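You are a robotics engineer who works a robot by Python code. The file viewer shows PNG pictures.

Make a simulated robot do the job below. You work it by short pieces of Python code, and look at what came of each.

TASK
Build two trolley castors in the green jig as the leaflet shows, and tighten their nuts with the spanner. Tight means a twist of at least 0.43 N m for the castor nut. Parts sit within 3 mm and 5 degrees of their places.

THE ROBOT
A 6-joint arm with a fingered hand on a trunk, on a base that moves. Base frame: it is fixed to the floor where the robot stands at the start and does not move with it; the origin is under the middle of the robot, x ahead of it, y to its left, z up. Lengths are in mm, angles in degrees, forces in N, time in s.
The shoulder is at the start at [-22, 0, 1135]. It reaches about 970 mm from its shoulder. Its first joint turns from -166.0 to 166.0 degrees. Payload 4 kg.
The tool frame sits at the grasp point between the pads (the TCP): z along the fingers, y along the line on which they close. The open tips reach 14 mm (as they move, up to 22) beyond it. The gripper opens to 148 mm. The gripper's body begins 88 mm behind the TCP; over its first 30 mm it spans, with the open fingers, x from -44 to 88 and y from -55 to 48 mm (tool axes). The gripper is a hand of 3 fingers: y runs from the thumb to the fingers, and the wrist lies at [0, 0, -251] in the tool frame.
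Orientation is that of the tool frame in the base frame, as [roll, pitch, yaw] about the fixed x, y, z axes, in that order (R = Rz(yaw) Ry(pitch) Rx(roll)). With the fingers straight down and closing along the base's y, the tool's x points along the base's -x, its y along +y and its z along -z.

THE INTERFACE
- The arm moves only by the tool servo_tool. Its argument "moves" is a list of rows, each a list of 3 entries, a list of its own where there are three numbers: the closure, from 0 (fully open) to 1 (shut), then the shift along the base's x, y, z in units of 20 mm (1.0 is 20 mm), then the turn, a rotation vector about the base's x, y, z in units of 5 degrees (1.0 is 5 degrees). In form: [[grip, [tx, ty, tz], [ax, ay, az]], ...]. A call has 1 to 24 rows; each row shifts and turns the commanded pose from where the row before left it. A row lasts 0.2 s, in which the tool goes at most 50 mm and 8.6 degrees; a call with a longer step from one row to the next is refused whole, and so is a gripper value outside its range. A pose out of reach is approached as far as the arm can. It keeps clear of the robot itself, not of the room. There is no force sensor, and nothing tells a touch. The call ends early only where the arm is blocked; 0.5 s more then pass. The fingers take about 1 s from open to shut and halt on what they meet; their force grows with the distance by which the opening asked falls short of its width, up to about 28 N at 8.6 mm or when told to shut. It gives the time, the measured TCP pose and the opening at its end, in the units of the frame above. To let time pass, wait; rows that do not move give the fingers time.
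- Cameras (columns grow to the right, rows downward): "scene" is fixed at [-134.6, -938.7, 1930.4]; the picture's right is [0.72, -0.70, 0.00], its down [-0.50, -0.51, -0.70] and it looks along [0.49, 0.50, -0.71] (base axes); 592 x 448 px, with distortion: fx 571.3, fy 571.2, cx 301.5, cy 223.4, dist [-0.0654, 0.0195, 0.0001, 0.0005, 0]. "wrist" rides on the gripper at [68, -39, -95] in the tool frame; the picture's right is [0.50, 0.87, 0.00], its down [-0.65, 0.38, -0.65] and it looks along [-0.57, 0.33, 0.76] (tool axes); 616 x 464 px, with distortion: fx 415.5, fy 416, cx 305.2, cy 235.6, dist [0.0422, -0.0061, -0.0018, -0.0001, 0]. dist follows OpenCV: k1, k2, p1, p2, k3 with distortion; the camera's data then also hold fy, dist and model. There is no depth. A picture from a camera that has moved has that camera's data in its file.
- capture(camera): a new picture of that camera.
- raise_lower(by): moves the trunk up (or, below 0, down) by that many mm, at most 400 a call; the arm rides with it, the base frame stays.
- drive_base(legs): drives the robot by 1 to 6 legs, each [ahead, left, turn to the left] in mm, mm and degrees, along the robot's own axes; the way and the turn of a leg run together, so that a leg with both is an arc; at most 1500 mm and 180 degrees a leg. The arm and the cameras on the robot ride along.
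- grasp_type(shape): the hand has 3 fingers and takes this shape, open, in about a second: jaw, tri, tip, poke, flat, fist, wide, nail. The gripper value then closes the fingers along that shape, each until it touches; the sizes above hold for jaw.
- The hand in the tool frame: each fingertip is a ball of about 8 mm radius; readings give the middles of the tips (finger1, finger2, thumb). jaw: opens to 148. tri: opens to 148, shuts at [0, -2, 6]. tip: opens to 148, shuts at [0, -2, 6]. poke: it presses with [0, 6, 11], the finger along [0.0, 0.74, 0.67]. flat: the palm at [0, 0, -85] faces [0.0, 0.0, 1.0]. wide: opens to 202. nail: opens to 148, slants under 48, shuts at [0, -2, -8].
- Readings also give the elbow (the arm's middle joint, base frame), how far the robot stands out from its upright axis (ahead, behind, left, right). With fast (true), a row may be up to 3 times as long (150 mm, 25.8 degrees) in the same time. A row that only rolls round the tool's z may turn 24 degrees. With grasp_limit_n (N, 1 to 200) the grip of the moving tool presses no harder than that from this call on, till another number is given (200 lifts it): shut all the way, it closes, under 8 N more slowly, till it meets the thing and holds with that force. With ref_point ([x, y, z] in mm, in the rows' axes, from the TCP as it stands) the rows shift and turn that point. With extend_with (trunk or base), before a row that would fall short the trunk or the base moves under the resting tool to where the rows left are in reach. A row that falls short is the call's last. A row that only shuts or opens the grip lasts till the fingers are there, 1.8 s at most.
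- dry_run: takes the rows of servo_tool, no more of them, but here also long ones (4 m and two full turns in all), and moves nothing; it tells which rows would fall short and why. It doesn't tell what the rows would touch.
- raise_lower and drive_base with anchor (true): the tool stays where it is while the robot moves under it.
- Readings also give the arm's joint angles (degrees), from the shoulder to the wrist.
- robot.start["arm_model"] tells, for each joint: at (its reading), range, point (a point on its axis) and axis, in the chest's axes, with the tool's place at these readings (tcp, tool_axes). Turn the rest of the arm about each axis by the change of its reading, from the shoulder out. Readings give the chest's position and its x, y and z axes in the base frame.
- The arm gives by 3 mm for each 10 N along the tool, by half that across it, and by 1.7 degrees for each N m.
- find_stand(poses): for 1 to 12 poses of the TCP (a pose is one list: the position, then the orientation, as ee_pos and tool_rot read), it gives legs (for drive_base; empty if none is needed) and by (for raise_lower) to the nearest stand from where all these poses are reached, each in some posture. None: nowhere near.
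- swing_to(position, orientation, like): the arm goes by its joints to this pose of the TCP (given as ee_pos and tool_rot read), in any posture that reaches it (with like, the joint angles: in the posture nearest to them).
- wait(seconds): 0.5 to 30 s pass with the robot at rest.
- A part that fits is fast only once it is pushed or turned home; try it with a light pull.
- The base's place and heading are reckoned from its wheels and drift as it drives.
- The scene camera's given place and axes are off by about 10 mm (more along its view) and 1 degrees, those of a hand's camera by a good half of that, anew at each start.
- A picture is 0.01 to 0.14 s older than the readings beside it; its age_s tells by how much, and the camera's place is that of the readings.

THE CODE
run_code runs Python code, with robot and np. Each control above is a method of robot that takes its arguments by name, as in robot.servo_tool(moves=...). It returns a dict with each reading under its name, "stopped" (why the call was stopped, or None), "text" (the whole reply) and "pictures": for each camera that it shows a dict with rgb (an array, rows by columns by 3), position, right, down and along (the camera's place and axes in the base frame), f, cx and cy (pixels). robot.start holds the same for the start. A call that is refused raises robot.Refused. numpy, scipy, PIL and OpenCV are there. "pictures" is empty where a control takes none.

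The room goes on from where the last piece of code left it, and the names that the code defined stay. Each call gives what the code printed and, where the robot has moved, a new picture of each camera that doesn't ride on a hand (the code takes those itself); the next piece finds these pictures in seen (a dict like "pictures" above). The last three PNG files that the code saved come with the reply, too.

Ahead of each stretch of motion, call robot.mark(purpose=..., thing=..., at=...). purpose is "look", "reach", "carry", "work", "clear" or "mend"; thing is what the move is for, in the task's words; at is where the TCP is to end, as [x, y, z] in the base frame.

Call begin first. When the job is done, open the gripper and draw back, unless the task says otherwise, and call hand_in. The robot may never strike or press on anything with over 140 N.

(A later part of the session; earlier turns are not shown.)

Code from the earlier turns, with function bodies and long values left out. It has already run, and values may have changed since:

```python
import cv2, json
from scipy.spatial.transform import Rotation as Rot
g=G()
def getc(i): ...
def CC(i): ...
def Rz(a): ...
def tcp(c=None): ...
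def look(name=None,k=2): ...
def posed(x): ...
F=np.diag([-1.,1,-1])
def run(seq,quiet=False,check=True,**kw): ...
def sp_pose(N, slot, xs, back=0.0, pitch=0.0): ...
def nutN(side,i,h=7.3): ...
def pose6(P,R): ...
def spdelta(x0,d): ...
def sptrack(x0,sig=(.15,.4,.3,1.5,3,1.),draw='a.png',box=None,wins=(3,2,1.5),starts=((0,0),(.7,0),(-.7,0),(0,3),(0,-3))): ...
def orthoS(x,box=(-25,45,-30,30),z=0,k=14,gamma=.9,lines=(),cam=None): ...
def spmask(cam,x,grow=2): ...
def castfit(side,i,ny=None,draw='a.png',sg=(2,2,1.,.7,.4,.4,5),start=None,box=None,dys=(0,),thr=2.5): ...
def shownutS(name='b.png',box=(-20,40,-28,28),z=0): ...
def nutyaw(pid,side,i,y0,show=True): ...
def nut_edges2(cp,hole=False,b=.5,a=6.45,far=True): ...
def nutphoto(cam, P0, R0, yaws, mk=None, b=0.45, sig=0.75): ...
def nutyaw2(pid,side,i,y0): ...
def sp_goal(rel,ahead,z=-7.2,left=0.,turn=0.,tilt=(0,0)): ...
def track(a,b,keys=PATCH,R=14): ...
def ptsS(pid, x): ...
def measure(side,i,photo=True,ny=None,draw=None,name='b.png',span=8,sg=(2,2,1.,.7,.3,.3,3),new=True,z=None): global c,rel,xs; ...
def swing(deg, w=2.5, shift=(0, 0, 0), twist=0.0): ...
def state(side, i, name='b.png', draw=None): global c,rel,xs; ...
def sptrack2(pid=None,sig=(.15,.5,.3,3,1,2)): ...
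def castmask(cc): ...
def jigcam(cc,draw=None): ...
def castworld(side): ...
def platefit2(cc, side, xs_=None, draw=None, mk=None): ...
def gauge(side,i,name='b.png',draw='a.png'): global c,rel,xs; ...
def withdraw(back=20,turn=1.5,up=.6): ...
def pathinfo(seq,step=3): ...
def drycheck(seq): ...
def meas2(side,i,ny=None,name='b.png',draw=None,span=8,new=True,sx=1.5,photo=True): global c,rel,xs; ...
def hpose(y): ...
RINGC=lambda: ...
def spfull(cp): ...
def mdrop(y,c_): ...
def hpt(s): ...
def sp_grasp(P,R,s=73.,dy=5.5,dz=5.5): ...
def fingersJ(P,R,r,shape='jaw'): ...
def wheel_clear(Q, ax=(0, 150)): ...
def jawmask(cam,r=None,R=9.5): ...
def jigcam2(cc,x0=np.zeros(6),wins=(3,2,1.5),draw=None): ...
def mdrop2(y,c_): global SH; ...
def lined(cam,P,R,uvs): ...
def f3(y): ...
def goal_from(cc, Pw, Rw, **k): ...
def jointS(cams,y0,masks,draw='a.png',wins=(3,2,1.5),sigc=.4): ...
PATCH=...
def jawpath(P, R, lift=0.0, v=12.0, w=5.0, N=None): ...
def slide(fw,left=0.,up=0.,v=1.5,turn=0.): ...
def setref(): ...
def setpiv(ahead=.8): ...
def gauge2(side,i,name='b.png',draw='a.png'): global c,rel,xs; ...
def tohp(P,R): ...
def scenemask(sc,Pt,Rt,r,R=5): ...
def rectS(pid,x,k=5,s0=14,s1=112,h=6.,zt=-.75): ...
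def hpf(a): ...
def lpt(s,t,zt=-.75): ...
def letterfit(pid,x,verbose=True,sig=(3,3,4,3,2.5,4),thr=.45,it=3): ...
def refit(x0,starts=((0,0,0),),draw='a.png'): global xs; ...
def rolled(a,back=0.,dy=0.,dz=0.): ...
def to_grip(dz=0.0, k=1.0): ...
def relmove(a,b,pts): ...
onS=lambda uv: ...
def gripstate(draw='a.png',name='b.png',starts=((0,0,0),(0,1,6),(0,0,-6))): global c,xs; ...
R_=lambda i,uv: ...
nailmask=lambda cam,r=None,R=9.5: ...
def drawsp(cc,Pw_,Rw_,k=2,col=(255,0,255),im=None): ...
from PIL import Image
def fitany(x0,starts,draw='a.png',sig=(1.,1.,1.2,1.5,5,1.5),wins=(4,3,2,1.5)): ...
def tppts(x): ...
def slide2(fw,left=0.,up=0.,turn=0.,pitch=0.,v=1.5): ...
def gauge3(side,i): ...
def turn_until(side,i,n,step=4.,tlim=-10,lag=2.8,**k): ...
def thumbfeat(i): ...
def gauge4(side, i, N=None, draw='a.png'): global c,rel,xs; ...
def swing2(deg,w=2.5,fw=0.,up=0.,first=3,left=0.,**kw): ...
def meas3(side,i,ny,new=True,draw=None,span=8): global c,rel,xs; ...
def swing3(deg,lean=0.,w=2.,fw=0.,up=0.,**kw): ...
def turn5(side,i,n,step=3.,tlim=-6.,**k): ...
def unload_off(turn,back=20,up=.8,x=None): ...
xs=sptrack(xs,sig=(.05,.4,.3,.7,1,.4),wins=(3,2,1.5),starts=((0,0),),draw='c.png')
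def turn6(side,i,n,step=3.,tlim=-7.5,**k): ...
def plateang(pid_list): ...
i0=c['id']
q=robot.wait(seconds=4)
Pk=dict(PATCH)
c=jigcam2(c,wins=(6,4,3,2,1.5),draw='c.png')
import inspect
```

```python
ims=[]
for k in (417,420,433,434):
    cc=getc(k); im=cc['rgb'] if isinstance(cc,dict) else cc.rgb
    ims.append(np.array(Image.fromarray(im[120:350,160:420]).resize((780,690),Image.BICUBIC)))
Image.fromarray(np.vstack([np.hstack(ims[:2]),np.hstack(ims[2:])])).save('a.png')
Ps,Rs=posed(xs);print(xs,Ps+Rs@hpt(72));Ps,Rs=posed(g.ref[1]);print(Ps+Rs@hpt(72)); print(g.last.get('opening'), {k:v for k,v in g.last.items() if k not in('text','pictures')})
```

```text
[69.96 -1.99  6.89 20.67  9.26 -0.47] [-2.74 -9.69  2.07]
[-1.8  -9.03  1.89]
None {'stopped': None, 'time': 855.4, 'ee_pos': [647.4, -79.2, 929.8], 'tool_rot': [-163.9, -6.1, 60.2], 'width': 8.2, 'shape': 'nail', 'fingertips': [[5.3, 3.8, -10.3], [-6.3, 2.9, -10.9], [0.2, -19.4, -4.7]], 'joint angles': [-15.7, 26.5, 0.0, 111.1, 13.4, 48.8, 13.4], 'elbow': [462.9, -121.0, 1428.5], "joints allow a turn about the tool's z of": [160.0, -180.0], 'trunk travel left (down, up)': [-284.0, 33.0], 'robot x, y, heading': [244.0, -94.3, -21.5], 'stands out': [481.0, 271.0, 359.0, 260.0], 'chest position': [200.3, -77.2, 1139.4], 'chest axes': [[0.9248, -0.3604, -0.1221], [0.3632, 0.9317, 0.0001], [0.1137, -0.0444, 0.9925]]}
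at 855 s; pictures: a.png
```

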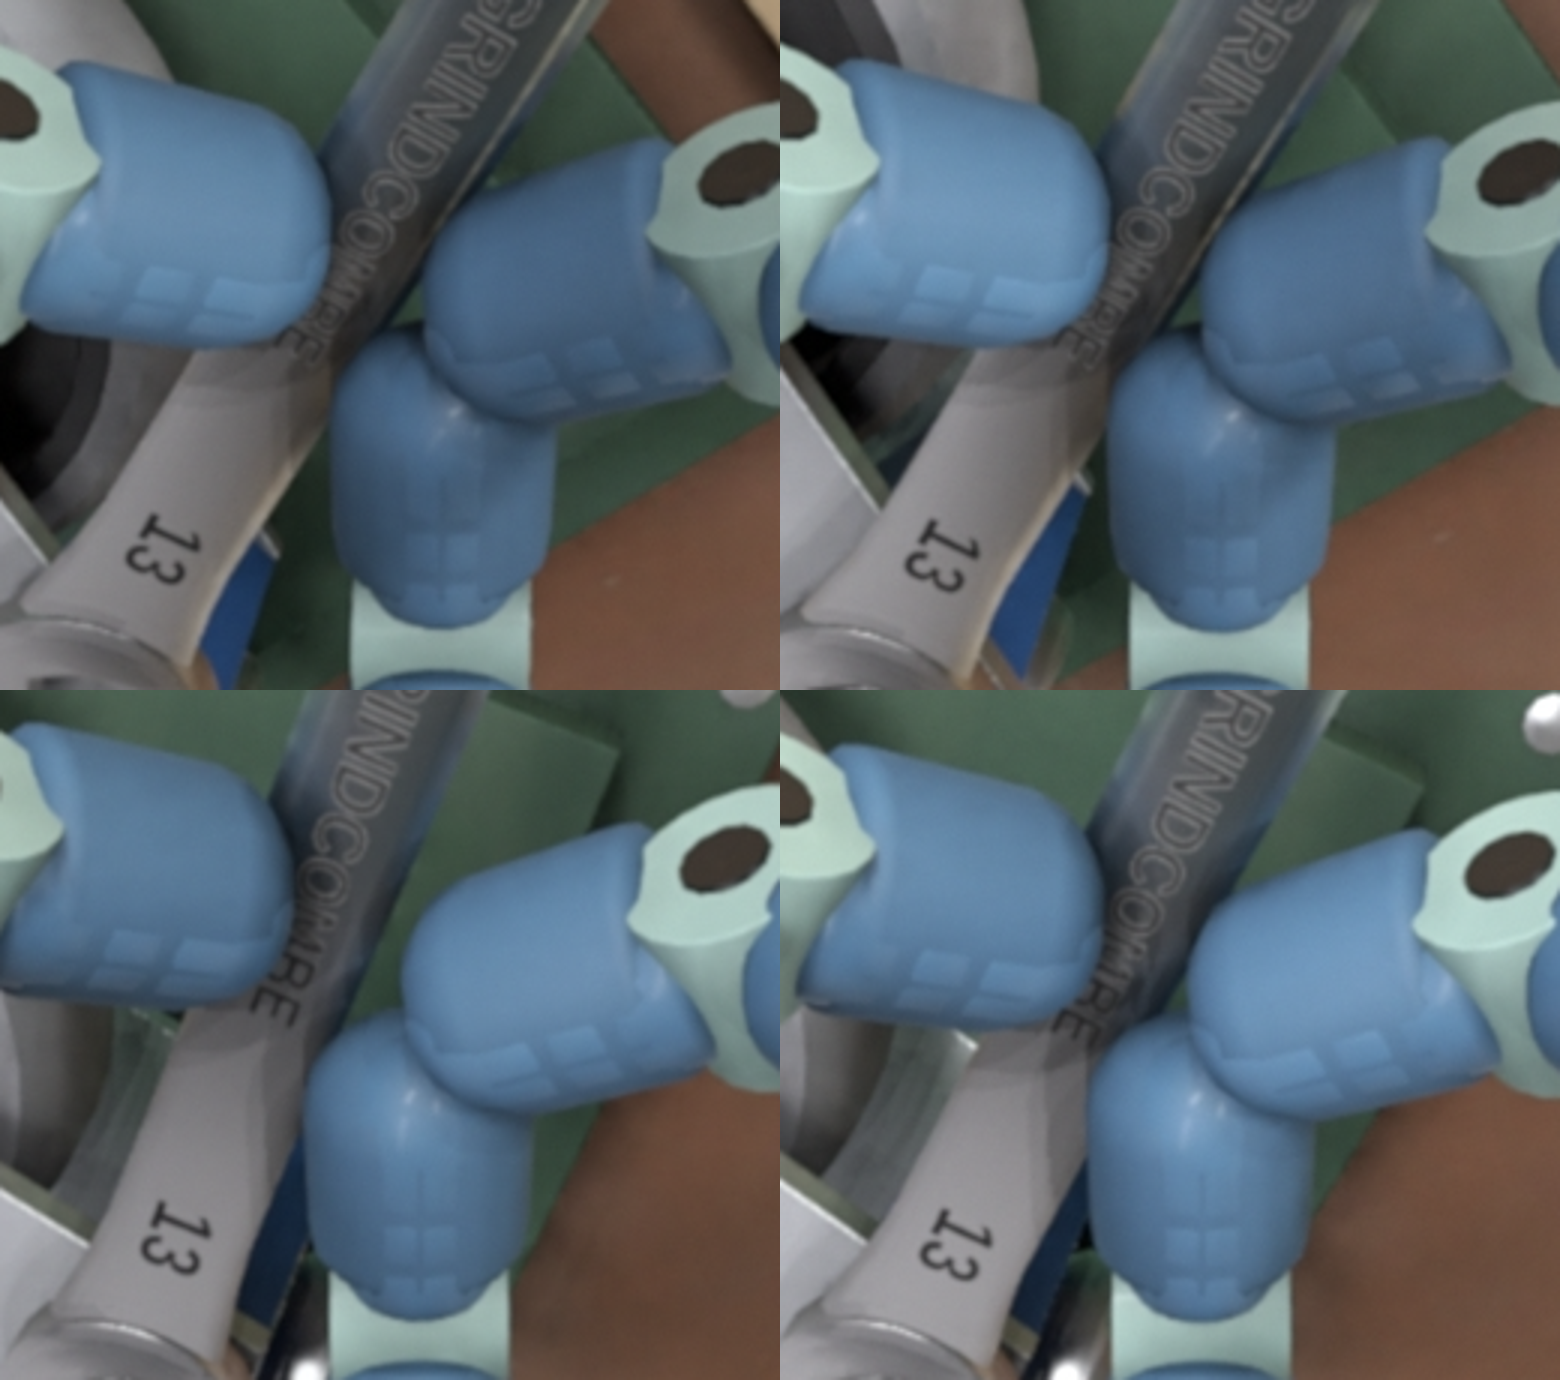

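```python
r=swing3(-2.5,up=-0.3)
gauge5('L',1);print(g.last['width'],g.last['fingertips'])
ims=[]
for k in (420,435):
    cc=getc(k); im=cc['rgb'] if isinstance(cc,dict) else cc.rgb
    ims.append(np.array(Image.fromarray(im[120:350,160:420]).resize((780,690),Image.BICUBIC)))
Image.fromarray(np.hstack(ims)).save('c.png')
Ps,Rs=posed(xs);print(xs,Ps+Rs@hpt(72))
```

```text
435 sw 24 az 283.5 lag nut 0.5 read 1.3 | thumb -0.8 -1.0 | grip shift -0.76 -0.32 0.60 yaw 1.15 roll 0.4 pitch -0.3 | nut in jaw 1.9 0.2 -7.5 | castor yaw -0.7 fwd 1.7 bend -3.6 ['13', 'G'] f1 [-4.1  1.6] f2 [-6.6  1.7]
8.2 [[5.3, 3.8, -10.3], [-6.3, 2.9, -10.9], [0.2, -19.4, -4.7]]
[70.34 -3.8   7.23 19.1   9.91 -0.66] [-2.55 -9.46  2.42]
at 856 s; pictures: scene, a.png, b.png, c.png
```

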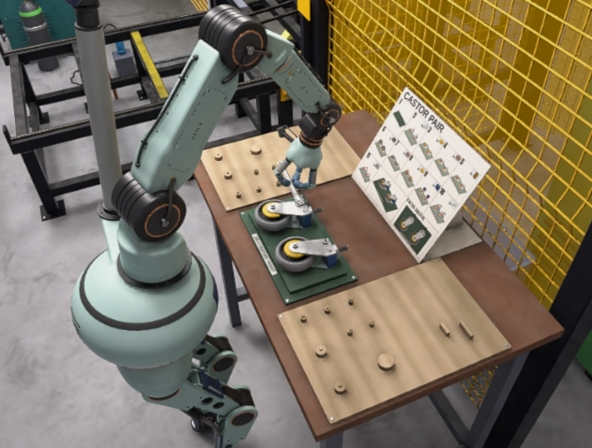

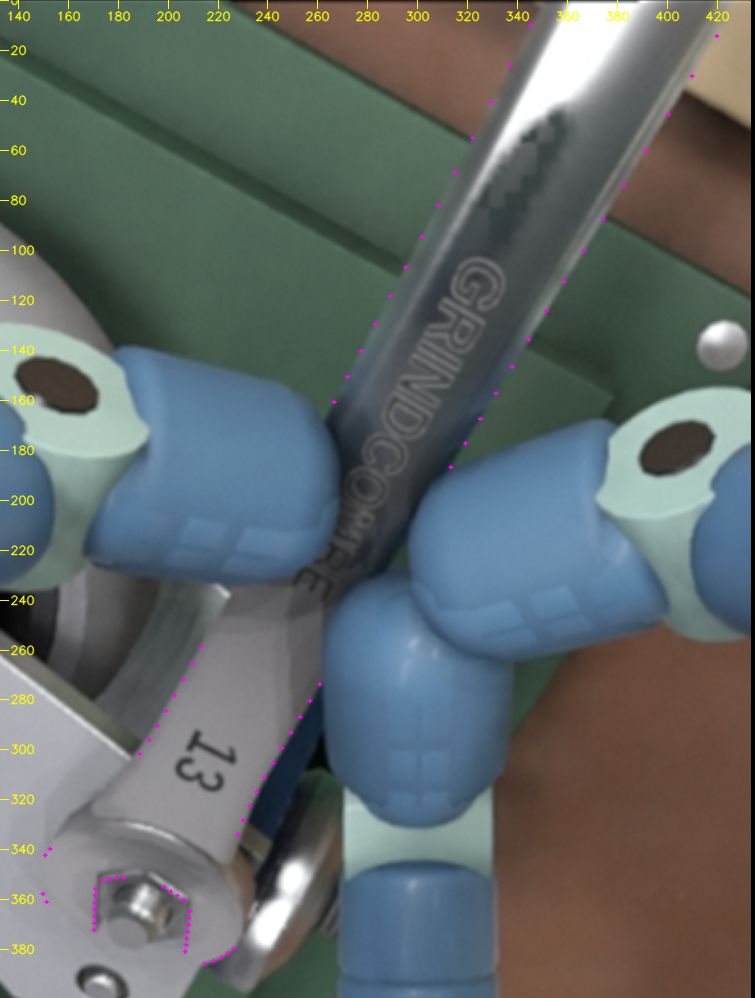

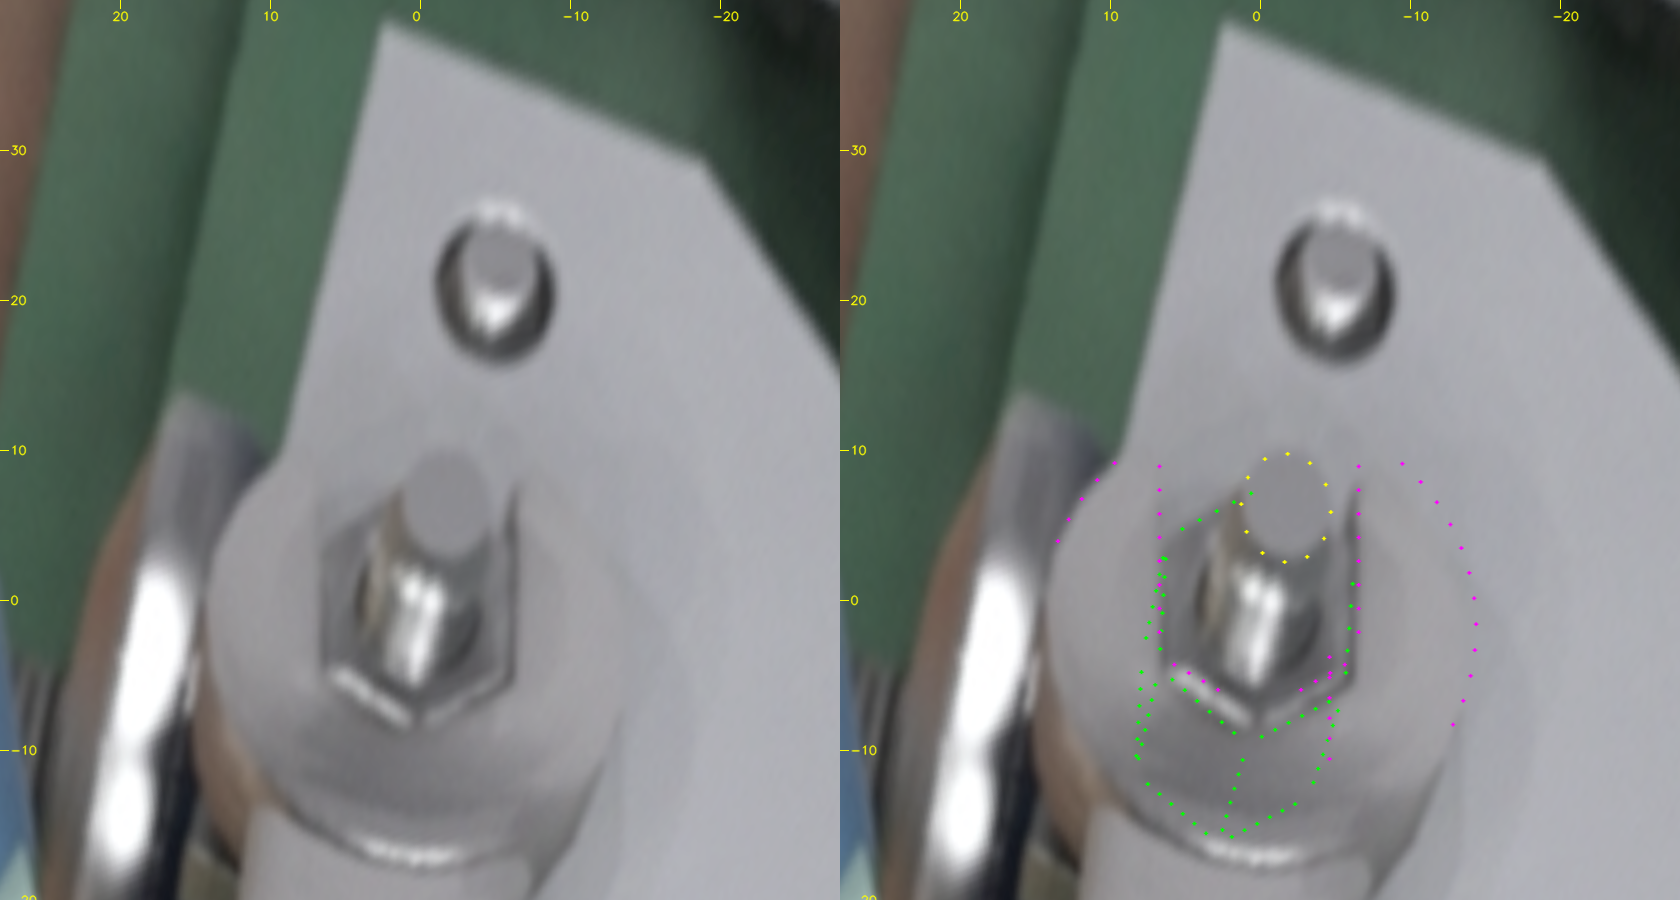

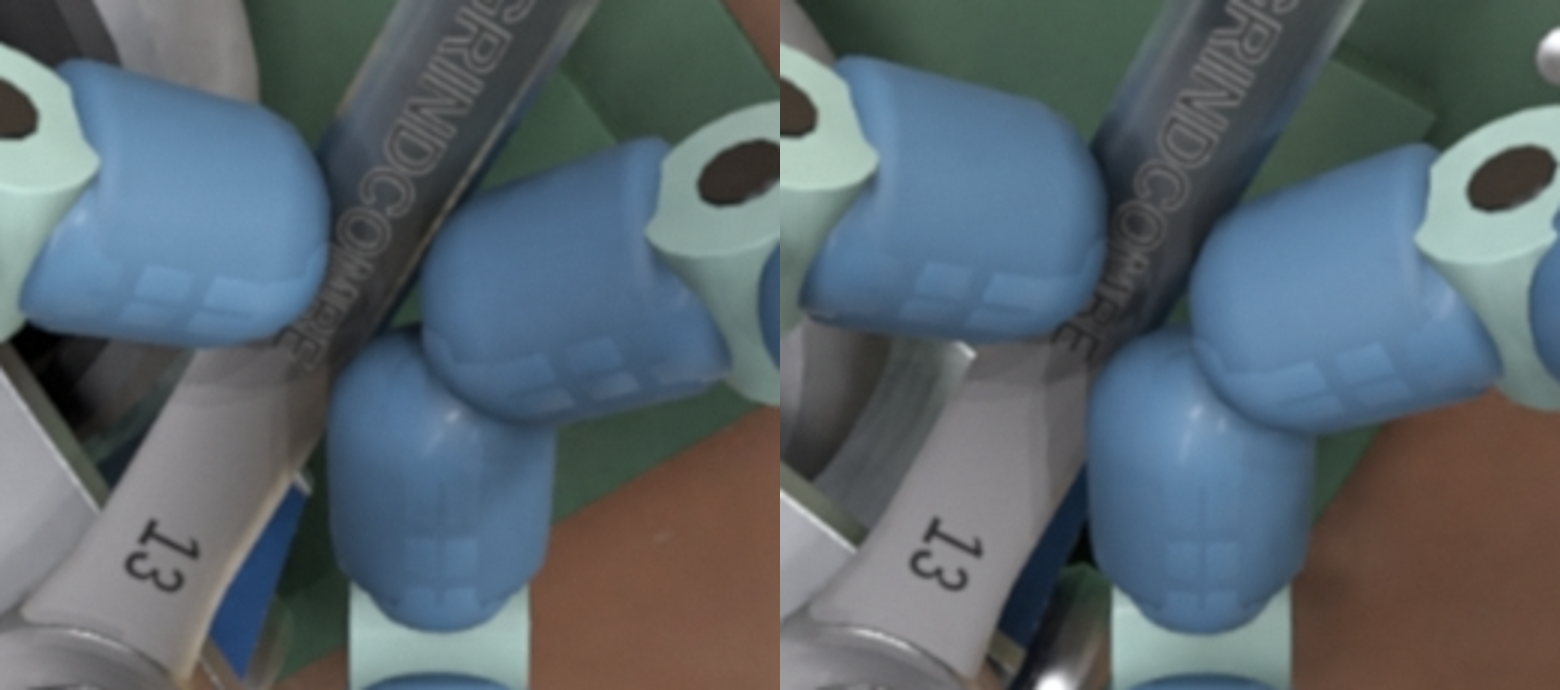

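```python
cc=getc(420);print(type(cc), [k for k in (cc.keys() if isinstance(cc,dict) else vars(cc))])
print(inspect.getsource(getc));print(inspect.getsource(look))
for h in g.hist[-25:]: print(h)
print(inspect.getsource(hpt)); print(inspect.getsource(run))
```

```text
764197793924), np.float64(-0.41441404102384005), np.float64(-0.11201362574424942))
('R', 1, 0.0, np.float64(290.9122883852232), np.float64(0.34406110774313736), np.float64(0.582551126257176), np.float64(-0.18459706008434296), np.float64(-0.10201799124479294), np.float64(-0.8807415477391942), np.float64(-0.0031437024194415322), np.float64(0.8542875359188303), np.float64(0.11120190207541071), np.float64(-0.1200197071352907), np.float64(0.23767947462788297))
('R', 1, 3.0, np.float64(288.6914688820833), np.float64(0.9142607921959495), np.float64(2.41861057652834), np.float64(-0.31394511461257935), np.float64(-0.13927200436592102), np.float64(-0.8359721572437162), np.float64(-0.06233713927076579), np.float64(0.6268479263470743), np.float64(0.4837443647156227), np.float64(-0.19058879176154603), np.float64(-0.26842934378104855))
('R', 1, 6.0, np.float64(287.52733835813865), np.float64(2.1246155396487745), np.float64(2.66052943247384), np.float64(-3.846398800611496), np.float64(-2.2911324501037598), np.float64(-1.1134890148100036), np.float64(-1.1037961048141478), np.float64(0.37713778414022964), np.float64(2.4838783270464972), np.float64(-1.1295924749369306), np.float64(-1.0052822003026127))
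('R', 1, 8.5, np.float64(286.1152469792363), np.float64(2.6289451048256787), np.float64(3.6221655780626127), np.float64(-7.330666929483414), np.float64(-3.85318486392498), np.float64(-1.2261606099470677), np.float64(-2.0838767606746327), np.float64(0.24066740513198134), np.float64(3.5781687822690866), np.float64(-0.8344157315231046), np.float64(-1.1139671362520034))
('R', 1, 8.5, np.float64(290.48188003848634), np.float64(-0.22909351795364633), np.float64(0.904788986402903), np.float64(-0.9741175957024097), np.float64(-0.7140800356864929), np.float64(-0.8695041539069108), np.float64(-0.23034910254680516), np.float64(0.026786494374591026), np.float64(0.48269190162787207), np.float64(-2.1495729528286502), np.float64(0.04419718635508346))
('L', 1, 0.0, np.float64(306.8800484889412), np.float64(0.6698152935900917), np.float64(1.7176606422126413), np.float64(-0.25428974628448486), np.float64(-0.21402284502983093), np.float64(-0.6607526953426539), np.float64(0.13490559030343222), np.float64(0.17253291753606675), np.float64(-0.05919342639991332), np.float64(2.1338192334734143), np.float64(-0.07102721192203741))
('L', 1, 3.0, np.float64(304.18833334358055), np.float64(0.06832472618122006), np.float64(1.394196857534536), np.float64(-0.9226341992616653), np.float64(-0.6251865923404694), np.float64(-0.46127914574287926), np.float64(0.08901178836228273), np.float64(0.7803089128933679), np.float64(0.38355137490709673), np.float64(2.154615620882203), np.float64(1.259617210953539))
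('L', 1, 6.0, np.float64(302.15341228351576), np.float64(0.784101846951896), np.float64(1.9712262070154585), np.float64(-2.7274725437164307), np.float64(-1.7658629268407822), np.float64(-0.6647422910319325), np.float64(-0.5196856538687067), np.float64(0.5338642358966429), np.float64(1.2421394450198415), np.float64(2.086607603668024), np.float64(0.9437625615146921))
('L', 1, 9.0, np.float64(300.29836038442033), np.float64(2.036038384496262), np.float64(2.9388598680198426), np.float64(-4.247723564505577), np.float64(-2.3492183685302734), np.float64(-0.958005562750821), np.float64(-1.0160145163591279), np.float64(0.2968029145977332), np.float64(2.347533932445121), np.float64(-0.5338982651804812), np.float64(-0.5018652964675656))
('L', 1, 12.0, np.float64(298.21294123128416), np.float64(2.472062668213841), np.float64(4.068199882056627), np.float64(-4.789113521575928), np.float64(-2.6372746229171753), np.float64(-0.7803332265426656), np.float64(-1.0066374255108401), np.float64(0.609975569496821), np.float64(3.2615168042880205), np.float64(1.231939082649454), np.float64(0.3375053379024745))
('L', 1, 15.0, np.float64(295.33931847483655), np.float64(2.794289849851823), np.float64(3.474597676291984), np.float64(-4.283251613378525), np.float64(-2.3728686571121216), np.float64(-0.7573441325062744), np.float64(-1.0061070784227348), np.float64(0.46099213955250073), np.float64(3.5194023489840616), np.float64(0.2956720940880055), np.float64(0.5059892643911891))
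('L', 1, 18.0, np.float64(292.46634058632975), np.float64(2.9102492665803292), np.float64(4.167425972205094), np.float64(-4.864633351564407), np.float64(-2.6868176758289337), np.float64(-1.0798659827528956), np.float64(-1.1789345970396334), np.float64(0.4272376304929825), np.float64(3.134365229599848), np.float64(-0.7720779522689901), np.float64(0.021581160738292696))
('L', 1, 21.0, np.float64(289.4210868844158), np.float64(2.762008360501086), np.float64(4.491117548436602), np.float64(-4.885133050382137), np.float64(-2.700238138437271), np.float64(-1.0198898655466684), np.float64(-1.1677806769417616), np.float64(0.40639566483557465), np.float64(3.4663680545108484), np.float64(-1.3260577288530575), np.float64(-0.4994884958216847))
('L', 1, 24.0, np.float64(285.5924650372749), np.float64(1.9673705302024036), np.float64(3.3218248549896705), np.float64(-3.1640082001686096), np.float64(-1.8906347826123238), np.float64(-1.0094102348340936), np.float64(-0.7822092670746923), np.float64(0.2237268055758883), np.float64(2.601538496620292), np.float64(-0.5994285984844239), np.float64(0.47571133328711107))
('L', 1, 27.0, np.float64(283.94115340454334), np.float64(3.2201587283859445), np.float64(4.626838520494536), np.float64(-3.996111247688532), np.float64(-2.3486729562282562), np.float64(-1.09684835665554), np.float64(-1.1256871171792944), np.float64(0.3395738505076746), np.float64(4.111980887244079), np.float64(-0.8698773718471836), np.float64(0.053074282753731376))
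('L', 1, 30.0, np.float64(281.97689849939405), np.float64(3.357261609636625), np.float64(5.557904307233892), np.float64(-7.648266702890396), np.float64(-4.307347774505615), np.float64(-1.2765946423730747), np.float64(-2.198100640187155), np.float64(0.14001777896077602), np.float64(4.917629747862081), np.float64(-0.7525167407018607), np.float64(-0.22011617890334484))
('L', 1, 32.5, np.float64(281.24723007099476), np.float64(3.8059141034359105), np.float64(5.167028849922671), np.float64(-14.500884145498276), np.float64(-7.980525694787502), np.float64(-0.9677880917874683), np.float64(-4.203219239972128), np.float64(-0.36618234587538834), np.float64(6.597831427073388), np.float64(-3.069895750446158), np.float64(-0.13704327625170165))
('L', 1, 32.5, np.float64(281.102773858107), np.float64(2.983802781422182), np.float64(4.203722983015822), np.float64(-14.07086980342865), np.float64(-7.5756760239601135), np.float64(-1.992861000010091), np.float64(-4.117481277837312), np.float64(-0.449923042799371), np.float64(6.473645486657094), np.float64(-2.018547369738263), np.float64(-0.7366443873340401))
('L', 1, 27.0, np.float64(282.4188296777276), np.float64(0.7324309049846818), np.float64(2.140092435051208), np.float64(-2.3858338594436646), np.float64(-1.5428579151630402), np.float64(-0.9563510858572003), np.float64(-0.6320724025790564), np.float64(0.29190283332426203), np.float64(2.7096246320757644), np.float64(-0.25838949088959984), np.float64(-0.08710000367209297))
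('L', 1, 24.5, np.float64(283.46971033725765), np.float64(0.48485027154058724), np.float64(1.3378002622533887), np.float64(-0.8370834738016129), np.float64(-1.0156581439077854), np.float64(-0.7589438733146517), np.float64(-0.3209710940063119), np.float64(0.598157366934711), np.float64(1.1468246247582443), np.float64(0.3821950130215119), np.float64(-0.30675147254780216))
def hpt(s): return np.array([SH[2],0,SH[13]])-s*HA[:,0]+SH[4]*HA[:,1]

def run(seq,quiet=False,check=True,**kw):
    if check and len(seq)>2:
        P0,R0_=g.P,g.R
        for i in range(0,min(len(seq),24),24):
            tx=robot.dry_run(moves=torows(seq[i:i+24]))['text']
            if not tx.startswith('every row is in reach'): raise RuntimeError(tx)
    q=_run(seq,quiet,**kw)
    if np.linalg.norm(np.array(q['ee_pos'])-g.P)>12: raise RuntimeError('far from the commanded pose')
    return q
at 856 s; pictures: none, as the robot has not moved
```

```python
cc=getc(420);print(type(cc), [k for k in (cc.keys() if isinstance(cc,dict) else vars(cc))])
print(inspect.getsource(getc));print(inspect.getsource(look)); print([k for k in vars(g)])
print(type(CC[420]) )
```

```text
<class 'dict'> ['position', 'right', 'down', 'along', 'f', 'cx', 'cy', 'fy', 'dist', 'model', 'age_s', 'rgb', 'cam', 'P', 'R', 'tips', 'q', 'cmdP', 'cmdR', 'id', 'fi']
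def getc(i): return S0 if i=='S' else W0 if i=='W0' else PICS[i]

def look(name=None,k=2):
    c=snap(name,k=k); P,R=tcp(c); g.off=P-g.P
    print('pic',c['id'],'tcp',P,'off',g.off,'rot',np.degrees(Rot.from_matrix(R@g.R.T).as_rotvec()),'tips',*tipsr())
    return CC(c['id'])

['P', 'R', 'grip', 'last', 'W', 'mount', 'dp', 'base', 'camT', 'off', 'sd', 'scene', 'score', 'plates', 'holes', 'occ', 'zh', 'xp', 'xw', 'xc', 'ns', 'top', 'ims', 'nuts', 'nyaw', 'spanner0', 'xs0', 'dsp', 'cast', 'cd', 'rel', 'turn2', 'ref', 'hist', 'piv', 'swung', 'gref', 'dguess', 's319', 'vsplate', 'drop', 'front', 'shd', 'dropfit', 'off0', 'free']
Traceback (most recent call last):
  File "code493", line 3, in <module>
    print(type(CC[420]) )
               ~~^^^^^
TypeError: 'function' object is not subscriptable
at 856 s; pictures: none, as the robot has not moved
```

```python
for k in list(range(385,436)):
    cc=getc(k)
    if cc['cam']=='wrist': print(k,np.round(np.array(cc['tips']),1).tolist())
ims=[]
for k in (420,430,432,435):
    cc=getc(k); im=cc['rgb']
    ims.append(np.array(Image.fromarray(im[160:290,220:350]).resize((780,780),Image.BICUBIC)))
a=np.vstack([np.hstack(ims[:2]),np.hstack(ims[2:])]).astype(float)
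Image.fromarray(np.clip(255*(a/200)**.75,0,255).astype('uint8')).save('a.png')
```

```text
385 [[7.7, 4.1, -8.6], [-6.0, 3.9, -8.6], [0.6, -17.2, -6.7]]
386 [[7.7, 4.1, -8.6], [-6.0, 3.9, -8.6], [0.6, -17.2, -6.7]]
387 [[7.7, 4.1, -8.6], [-6.0, 3.9, -8.6], [0.6, -17.2, -6.7]]
388 [[7.2, 3.9, -8.9], [-6.0, 3.9, -8.6], [0.6, -17.2, -6.7]]
389 [[7.6, 4.2, -8.8], [-6.0, 3.9, -8.6], [-0.1, -18.0, -7.6]]
390 [[6.2, 3.1, -8.2], [-6.0, 3.9, -8.6], [0.5, -17.0, -7.4]]
391 [[6.2, 3.1, -8.2], [-6.0, 3.9, -8.6], [0.5, -17.0, -7.4]]
392 [[8.2, 4.4, -9.6], [-6.0, 3.9, -8.6], [0.3, -17.5, -7.3]]
393 [[6.6, 3.0, -9.1], [-5.7, 3.3, -10.3], [0.7, -19.8, -5.3]]
394 [[6.6, 3.0, -9.1], [-5.7, 3.3, -10.3], [0.7, -19.8, -5.3]]
395 [[6.6, 3.0, -9.1], [-5.7, 3.3, -10.3], [0.7, -19.8, -5.3]]
396 [[6.6, 3.0, -9.1], [-5.7, 3.3, -10.3], [0.7, -19.8, -5.3]]
397 [[6.4, 4.0, -8.9], [-4.7, 5.2, -10.2], [0.3, -19.2, -5.3]]
398 [[5.8, 5.1, -9.2], [-6.0, 5.1, -9.2], [0.7, -18.3, -5.9]]
399 [[5.8, 5.1, -9.2], [-5.0, 5.0, -10.2], [0.7, -18.3, -5.9]]
400 [[5.8, 5.1, -9.2], [-6.5, 5.2, -10.2], [0.7, -18.3, -5.9]]
401 [[5.8, 5.1, -9.2], [-6.5, 5.2, -10.2], [0.7, -18.3, -5.9]]
402 [[5.8, 5.1, -9.2], [-6.5, 5.2, -10.2], [0.7, -18.3, -5.9]]
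403 [[5.8, 5.1, -9.2], [-6.5, 5.2, -10.2], [0.7, -18.3, -5.9]]
404 [[6.2, 4.2, -9.6], [-5.1, 3.7, -9.2], [-0.4, -18.6, -5.6]]
405 [[7.0, 3.3, -10.1], [-5.1, 3.7, -9.2], [0.1, -20.4, -7.0]]
406 [[7.3, 4.3, -9.2], [-6.4, 3.5, -9.9], [0.0, -18.8, -5.8]]
407 [[6.6, 5.1, -9.0], [-6.3, 4.6, -9.7], [-0.4, -18.1, -5.9]]
408 [[6.6, 5.1, -9.0], [-6.3, 4.6, -9.7], [-0.4, -18.1, -5.9]]
409 [[6.6, 5.1, -9.0], [-5.4, 4.7, -10.0], [-0.4, -18.1, -5.9]]
410 [[6.6, 5.1, -9.0], [-5.4, 4.7, -10.0], [-0.4, -18.1, -5.9]]
411 [[6.6, 5.1, -9.0], [-5.4, 4.7, -10.0], [-0.4, -18.1, -5.9]]
412 [[6.6, 5.1, -9.0], [-5.4, 4.7, -10.0], [-0.4, -18.1, -5.9]]
413 [[6.6, 5.1, -9.0], [-5.4, 4.7, -10.0], [-0.4, -18.1, -5.9]]
414 [[7.1, 4.1, -8.9], [-4.4, 4.1, -10.0], [-0.2, -19.0, -5.4]]
415 [[7.2, 3.5, -9.7], [-5.4, 2.6, -9.2], [-0.5, -20.0, -5.4]]
416 [[7.2, 4.5, -9.4], [-4.9, 5.4, -9.8], [0.2, -19.1, -6.1]]
417 [[7.2, 4.5, -9.4], [-4.9, 5.4, -9.8], [0.2, -19.1, -6.1]]
418 [[6.9, 3.6, -9.3], [-4.9, 5.4, -9.8], [0.2, -19.1, -6.1]]
419 [[6.9, 3.6, -9.3], [-4.9, 5.4, -9.8], [0.2, -19.1, -6.1]]
420 [[6.9, 3.6, -9.3], [-4.9, 5.4, -9.8], [0.2, -19.1, -6.1]]
421 [[6.9, 3.6, -9.3], [-4.9, 5.4, -9.8], [0.2, -19.1, -6.1]]
422 [[6.9, 3.6, -9.3], [-4.9, 5.4, -9.8], [0.2, -19.1, -6.1]]
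423 [[7.0, 3.7, -10.1], [-5.7, 2.8, -11.5], [-0.3, -19.0, -5.1]]
424 [[6.7, 3.0, -10.3], [-5.7, 2.8, -11.5], [-0.6, -19.7, -4.6]]
425 [[6.7, 3.0, -10.3], [-5.7, 2.8, -11.5], [-0.6, -19.7, -4.6]]
426 [[6.7, 3.0, -10.3], [-6.5, 2.6, -10.4], [-0.6, -19.7, -4.6]]
427 [[6.7, 3.0, -10.3], [-6.5, 2.6, -10.4], [-0.6, -19.7, -4.6]]
428 [[6.7, 3.0, -10.3], [-6.5, 2.6, -10.4], [-0.6, -19.7, -4.6]]
429 [[6.7, 3.0, -10.3], [-6.5, 2.6, -10.4], [0.1, -19.0, -5.8]]
430 [[6.7, 3.0, -10.3], [-6.1, 3.2, -11.3], [0.2, -20.5, -5.2]]
431 [[6.7, 3.0, -10.3], [-6.5, 3.3, -11.2], [0.2, -20.5, -5.2]]
432 [[6.7, 3.0, -10.3], [-6.5, 3.3, -11.2], [-0.5, -22.1, -3.6]]
433 [[6.7, 3.0, -10.3], [-6.5, 3.3, -11.2], [-0.5, -22.1, -3.6]]
434 [[5.3, 3.8, -10.3], [-6.3, 2.9, -10.9], [0.2, -19.4, -4.7]]
435 [[5.3, 3.8, -10.3], [-6.3, 2.9, -10.9], [0.2, -19.4, -4.7]]
at 856 s; pictures: a.png
```

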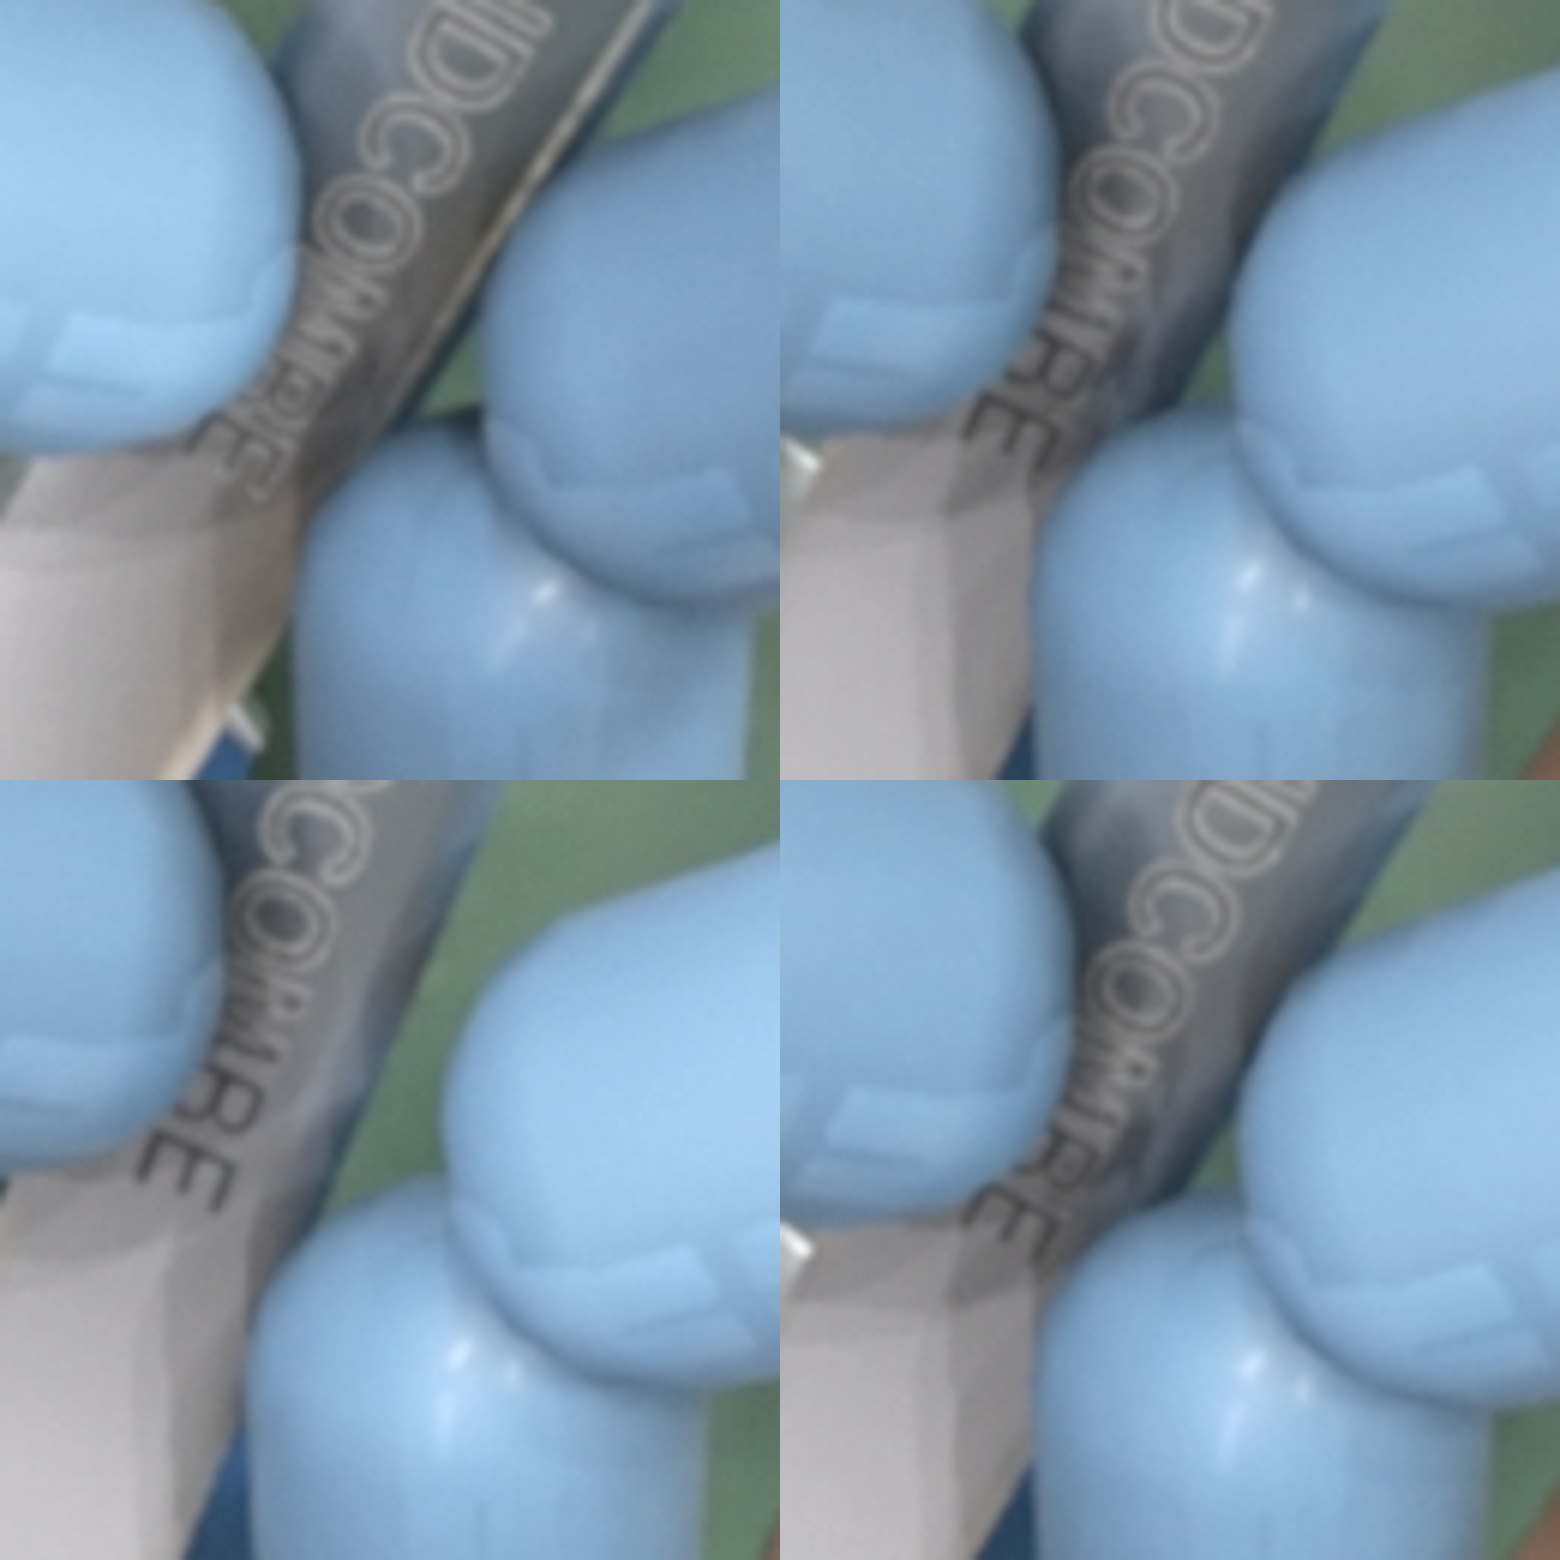

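```python
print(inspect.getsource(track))
import dis
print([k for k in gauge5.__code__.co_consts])
ims=[]
for k in (421,422,423,435):
    cc=getc(k); im=cc['rgb']
    ims.append(np.array(Image.fromarray(im[160:290,220:350]).resize((780,780),Image.BICUBIC)))
a=np.vstack([np.hstack(ims[:2]),np.hstack(ims[2:])]).astype(float)
Image.fromarray(np.clip(255*(a/200)**.75,0,255).astype('uint8')).save('a.png')
```

```text
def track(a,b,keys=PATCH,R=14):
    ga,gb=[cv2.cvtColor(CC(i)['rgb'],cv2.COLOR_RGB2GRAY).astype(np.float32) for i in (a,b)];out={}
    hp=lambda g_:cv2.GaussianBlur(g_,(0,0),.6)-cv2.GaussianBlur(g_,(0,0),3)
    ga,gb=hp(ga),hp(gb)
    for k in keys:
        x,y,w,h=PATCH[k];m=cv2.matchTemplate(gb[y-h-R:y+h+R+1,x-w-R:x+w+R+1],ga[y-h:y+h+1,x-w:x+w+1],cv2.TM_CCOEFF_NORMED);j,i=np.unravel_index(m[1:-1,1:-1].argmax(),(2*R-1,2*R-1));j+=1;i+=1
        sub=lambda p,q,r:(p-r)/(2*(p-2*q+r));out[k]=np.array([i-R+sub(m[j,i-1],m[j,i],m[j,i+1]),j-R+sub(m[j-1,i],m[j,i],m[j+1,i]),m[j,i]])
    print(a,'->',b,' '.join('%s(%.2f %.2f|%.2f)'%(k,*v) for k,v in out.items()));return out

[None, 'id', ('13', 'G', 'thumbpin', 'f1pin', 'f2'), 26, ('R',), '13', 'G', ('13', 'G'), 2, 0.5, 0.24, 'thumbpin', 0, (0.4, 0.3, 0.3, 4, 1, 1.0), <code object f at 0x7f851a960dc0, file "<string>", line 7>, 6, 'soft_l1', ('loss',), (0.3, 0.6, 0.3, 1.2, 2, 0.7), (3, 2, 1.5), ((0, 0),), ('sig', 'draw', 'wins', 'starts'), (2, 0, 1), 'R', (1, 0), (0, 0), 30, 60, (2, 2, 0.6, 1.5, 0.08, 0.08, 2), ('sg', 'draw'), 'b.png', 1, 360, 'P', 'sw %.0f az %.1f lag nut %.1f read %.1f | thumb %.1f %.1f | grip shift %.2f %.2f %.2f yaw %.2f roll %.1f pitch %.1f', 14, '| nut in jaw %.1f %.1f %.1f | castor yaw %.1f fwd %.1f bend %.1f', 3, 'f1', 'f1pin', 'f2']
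at 856 s; pictures: a.png
```

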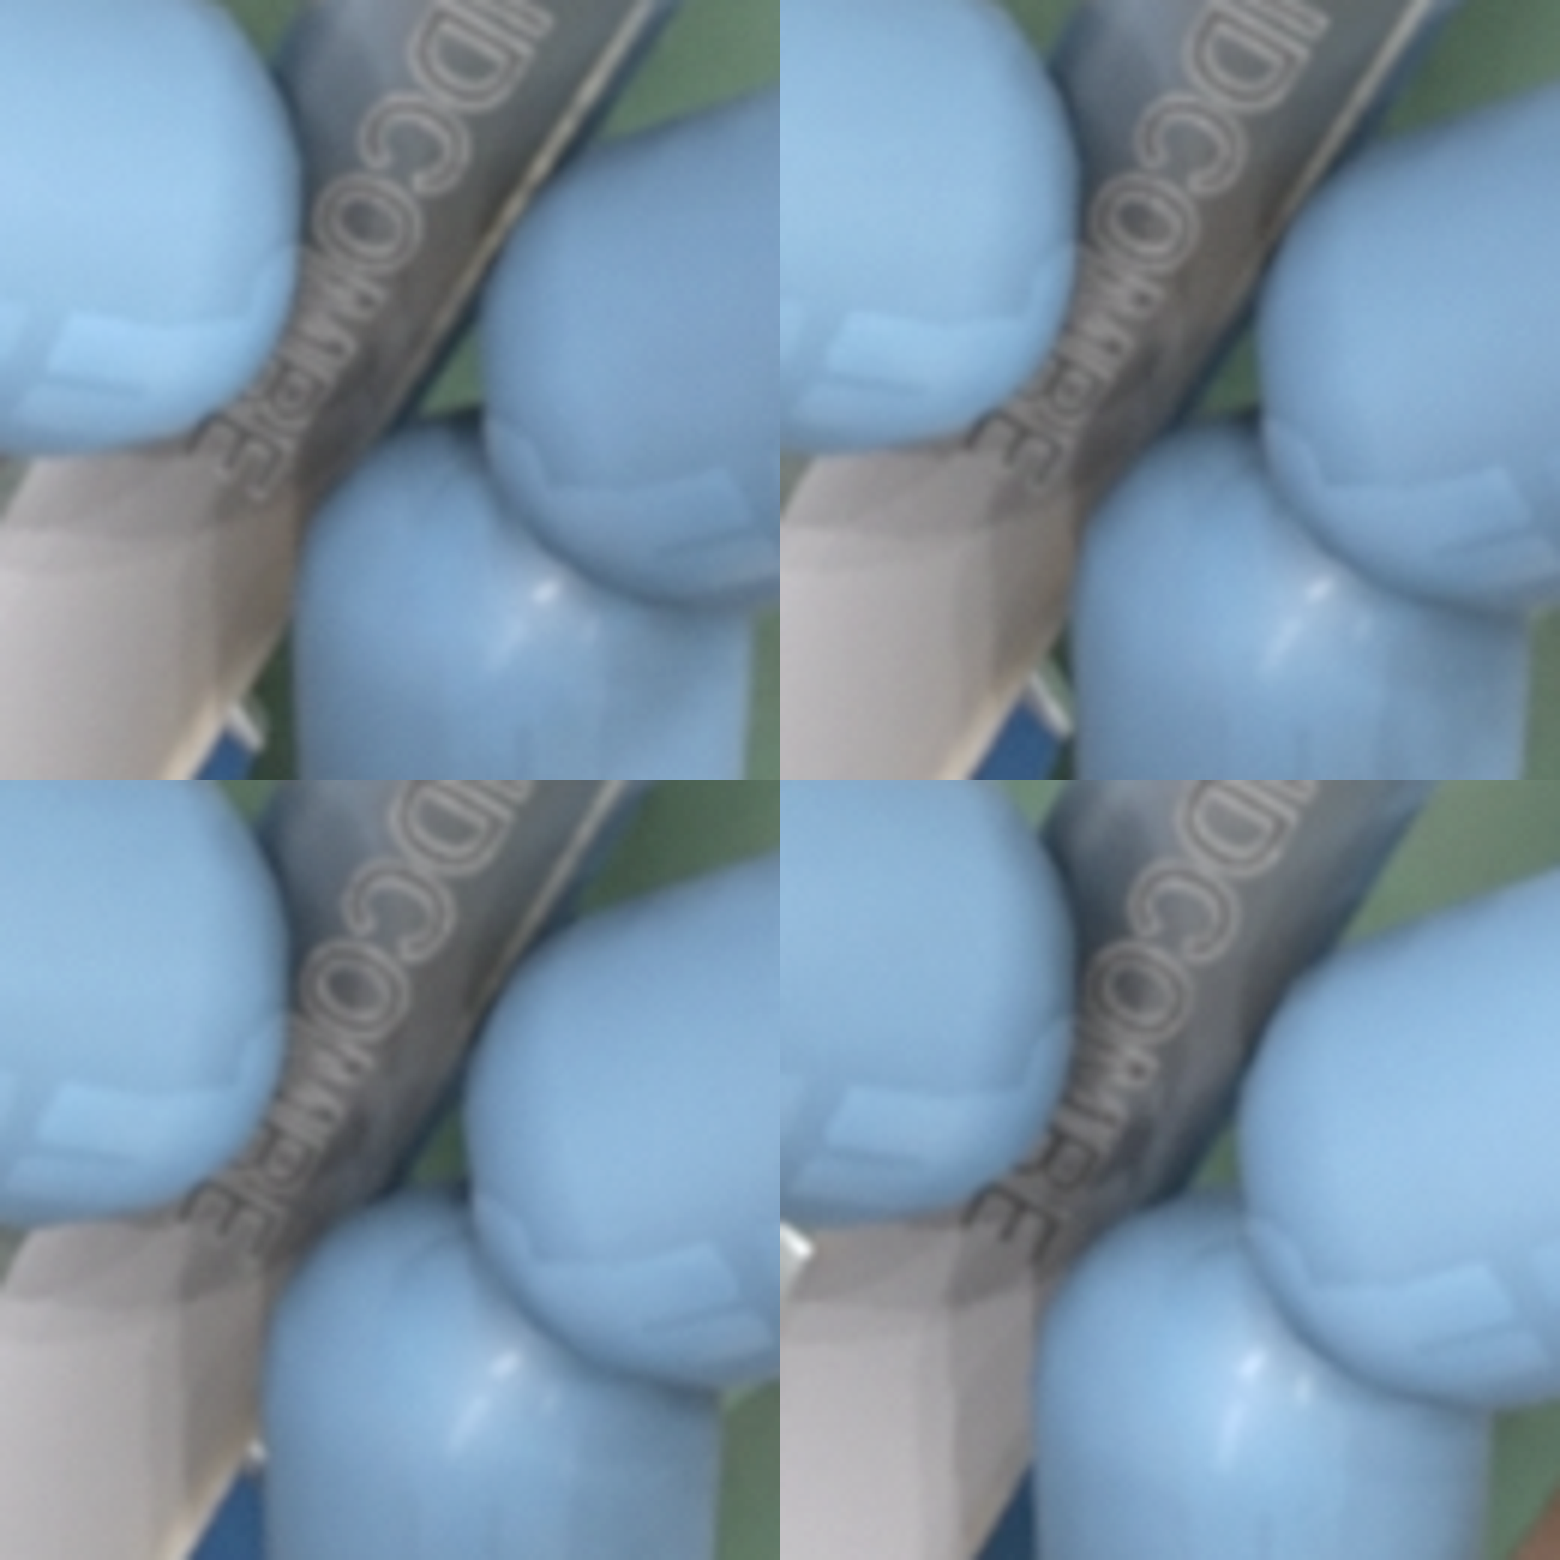

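```python
for k in [403,404,405,406,407,413,414,415,416]+list(range(418,436)):
    o=track(417,k,('13','G','thumbpin','f1pin','f2'),R=26)
```

```text
417 -> 403 13(-1.23 1.98|0.98) G(0.87 0.48|0.87) thumbpin(0.19 0.60|0.93) f1pin(0.70 0.15|0.97) f2(0.20 0.31|0.96)
417 -> 404 13(-1.42 1.89|0.94) G(-2.80 -1.90|0.90) thumbpin(-1.84 -0.30|0.96) f1pin(-0.66 -0.73|0.96) f2(-0.87 0.25|0.96)
417 -> 405 13(1.69 3.44|0.91) G(-10.68 -7.89|0.83) thumbpin(-5.58 -2.07|0.94) f1pin(-3.57 -2.08|0.94) f2(-2.65 -0.35|0.90)
417 -> 406 13(-0.18 1.70|0.95) G(-4.18 -2.18|0.89) thumbpin(-2.78 -0.66|0.94) f1pin(-1.41 -0.78|0.95) f2(-0.96 -0.13|0.96)
417 -> 407 13(-1.63 1.48|0.90) G(1.39 1.23|0.85) thumbpin(0.95 0.71|0.97) f1pin(0.01 0.75|0.98) f2(-0.04 0.18|0.98)
417 -> 413 13(-1.12 2.01|0.98) G(0.36 -0.13|0.93) thumbpin(0.21 0.22|0.97) f1pin(0.12 0.14|0.98) f2(-0.19 0.34|0.95)
417 -> 414 13(0.43 2.81|0.93) G(-6.19 -6.36|0.84) thumbpin(-3.29 -1.67|0.97) f1pin(-1.99 -2.16|0.98) f2(-1.83 -0.74|0.95)
417 -> 415 13(0.29 2.15|0.92) G(-11.74 -10.94|0.88) thumbpin(-6.36 -3.19|0.96) f1pin(-4.20 -3.30|0.97) f2(-3.80 -1.75|0.94)
417 -> 416 13(-0.40 0.38|0.94) G(0.03 -0.47|0.90) thumbpin(0.02 -0.03|0.97) f1pin(-0.11 -0.14|0.98) f2(-0.16 -0.05|0.97)
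417 -> 418 13(1.15 0.47|0.94) G(-1.66 -1.44|0.87) thumbpin(-0.20 -0.17|0.96) f1pin(-0.02 -0.57|0.97) f2(-0.19 -0.04|0.99)
417 -> 419 13(0.94 2.20|0.98) G(-2.09 -2.74|0.91) thumbpin(-0.26 -0.22|0.94) f1pin(-0.02 -0.72|0.98) f2(-0.17 -0.03|0.99)
417 -> 420 13(-0.38 2.28|0.95) G(-1.78 -2.15|0.91) thumbpin(-0.26 -0.22|0.94) f1pin(-0.45 -0.40|0.97) f2(-0.51 1.01|0.95)
417 -> 421 13(-0.38 2.28|0.95) G(-1.78 -2.16|0.91) thumbpin(-0.25 -0.21|0.95) f1pin(-0.45 -0.40|0.97) f2(-0.51 1.01|0.95)
417 -> 422 13(0.54 0.14|0.95) G(-2.97 -1.71|0.91) thumbpin(-0.92 -0.63|0.94) f1pin(-0.85 -0.34|0.97) f2(-0.85 1.06|0.97)
417 -> 423 13(0.97 -0.04|0.98) G(-6.12 -5.17|0.91) thumbpin(-2.73 -1.77|0.94) f1pin(-2.21 -1.62|0.94) f2(-5.15 0.75|0.95)
417 -> 424 13(2.16 1.79|0.95) G(-9.85 -9.02|0.91) thumbpin(-4.25 -2.35|0.94) f1pin(-4.24 -1.86|0.96) f2(-6.29 0.66|0.93)
417 -> 425 13(3.90 1.94|0.95) G(-11.00 -9.89|0.91) thumbpin(-4.79 -2.64|0.96) f1pin(-4.41 -1.78|0.95) f2(-6.34 0.65|0.92)
417 -> 426 13(4.84 1.67|0.91) G(-11.43 -10.11|0.82) thumbpin(-4.28 -2.37|0.95) f1pin(-5.03 -1.23|0.97) f2(-6.69 0.57|0.90)
417 -> 427 13(3.78 1.37|0.91) G(-11.67 -10.12|0.88) thumbpin(-4.86 -2.69|0.97) f1pin(-5.44 -1.24|0.97) f2(-6.93 0.58|0.91)
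417 -> 428 13(4.56 2.63|0.87) G(-12.08 -10.89|0.88) thumbpin(-4.89 -2.70|0.97) f1pin(-5.38 -1.33|0.97) f2(-6.86 0.55|0.91)
417 -> 429 13(4.30 0.51|0.91) G(-9.64 -7.99|0.88) thumbpin(-3.16 -1.89|0.98) f1pin(-4.78 0.02|0.99) f2(-6.80 0.66|0.92)
417 -> 430 13(6.55 2.18|0.90) G(-12.93 -11.11|0.85) thumbpin(-4.00 -2.35|0.96) f1pin(-5.10 -1.13|0.99) f2(-6.91 0.62|0.93)
417 -> 431 13(5.47 1.03|0.87) G(-18.33 -15.51|0.69) thumbpin(-7.65 -4.31|0.94) f1pin(-5.97 -1.56|0.96) f2(-7.22 0.58|0.93)
417 -> 432 13(4.37 -0.47|0.77) G(24.51 4.36|0.28) thumbpin(-14.50 -7.98|0.92) f1pin(-5.95 -1.56|0.96) f2(-7.20 0.54|0.92)
417 -> 433 13(4.54 -0.12|0.79) G(23.86 20.61|0.26) thumbpin(-14.07 -7.58|0.91) f1pin(-5.96 -1.56|0.96) f2(-7.28 0.56|0.92)
417 -> 434 13(4.35 1.93|0.94) G(-8.98 -8.01|0.91) thumbpin(-2.39 -1.54|0.94) f1pin(-4.39 0.29|0.96) f2(-6.62 0.92|0.93)
417 -> 435 13(1.04 1.78|0.96) G(-5.18 -5.24|0.85) thumbpin(-0.84 -1.02|0.98) f1pin(-4.10 1.60|0.97) f2(-6.61 1.66|0.91)
at 856 s; pictures: none, as the robot has not moved
```

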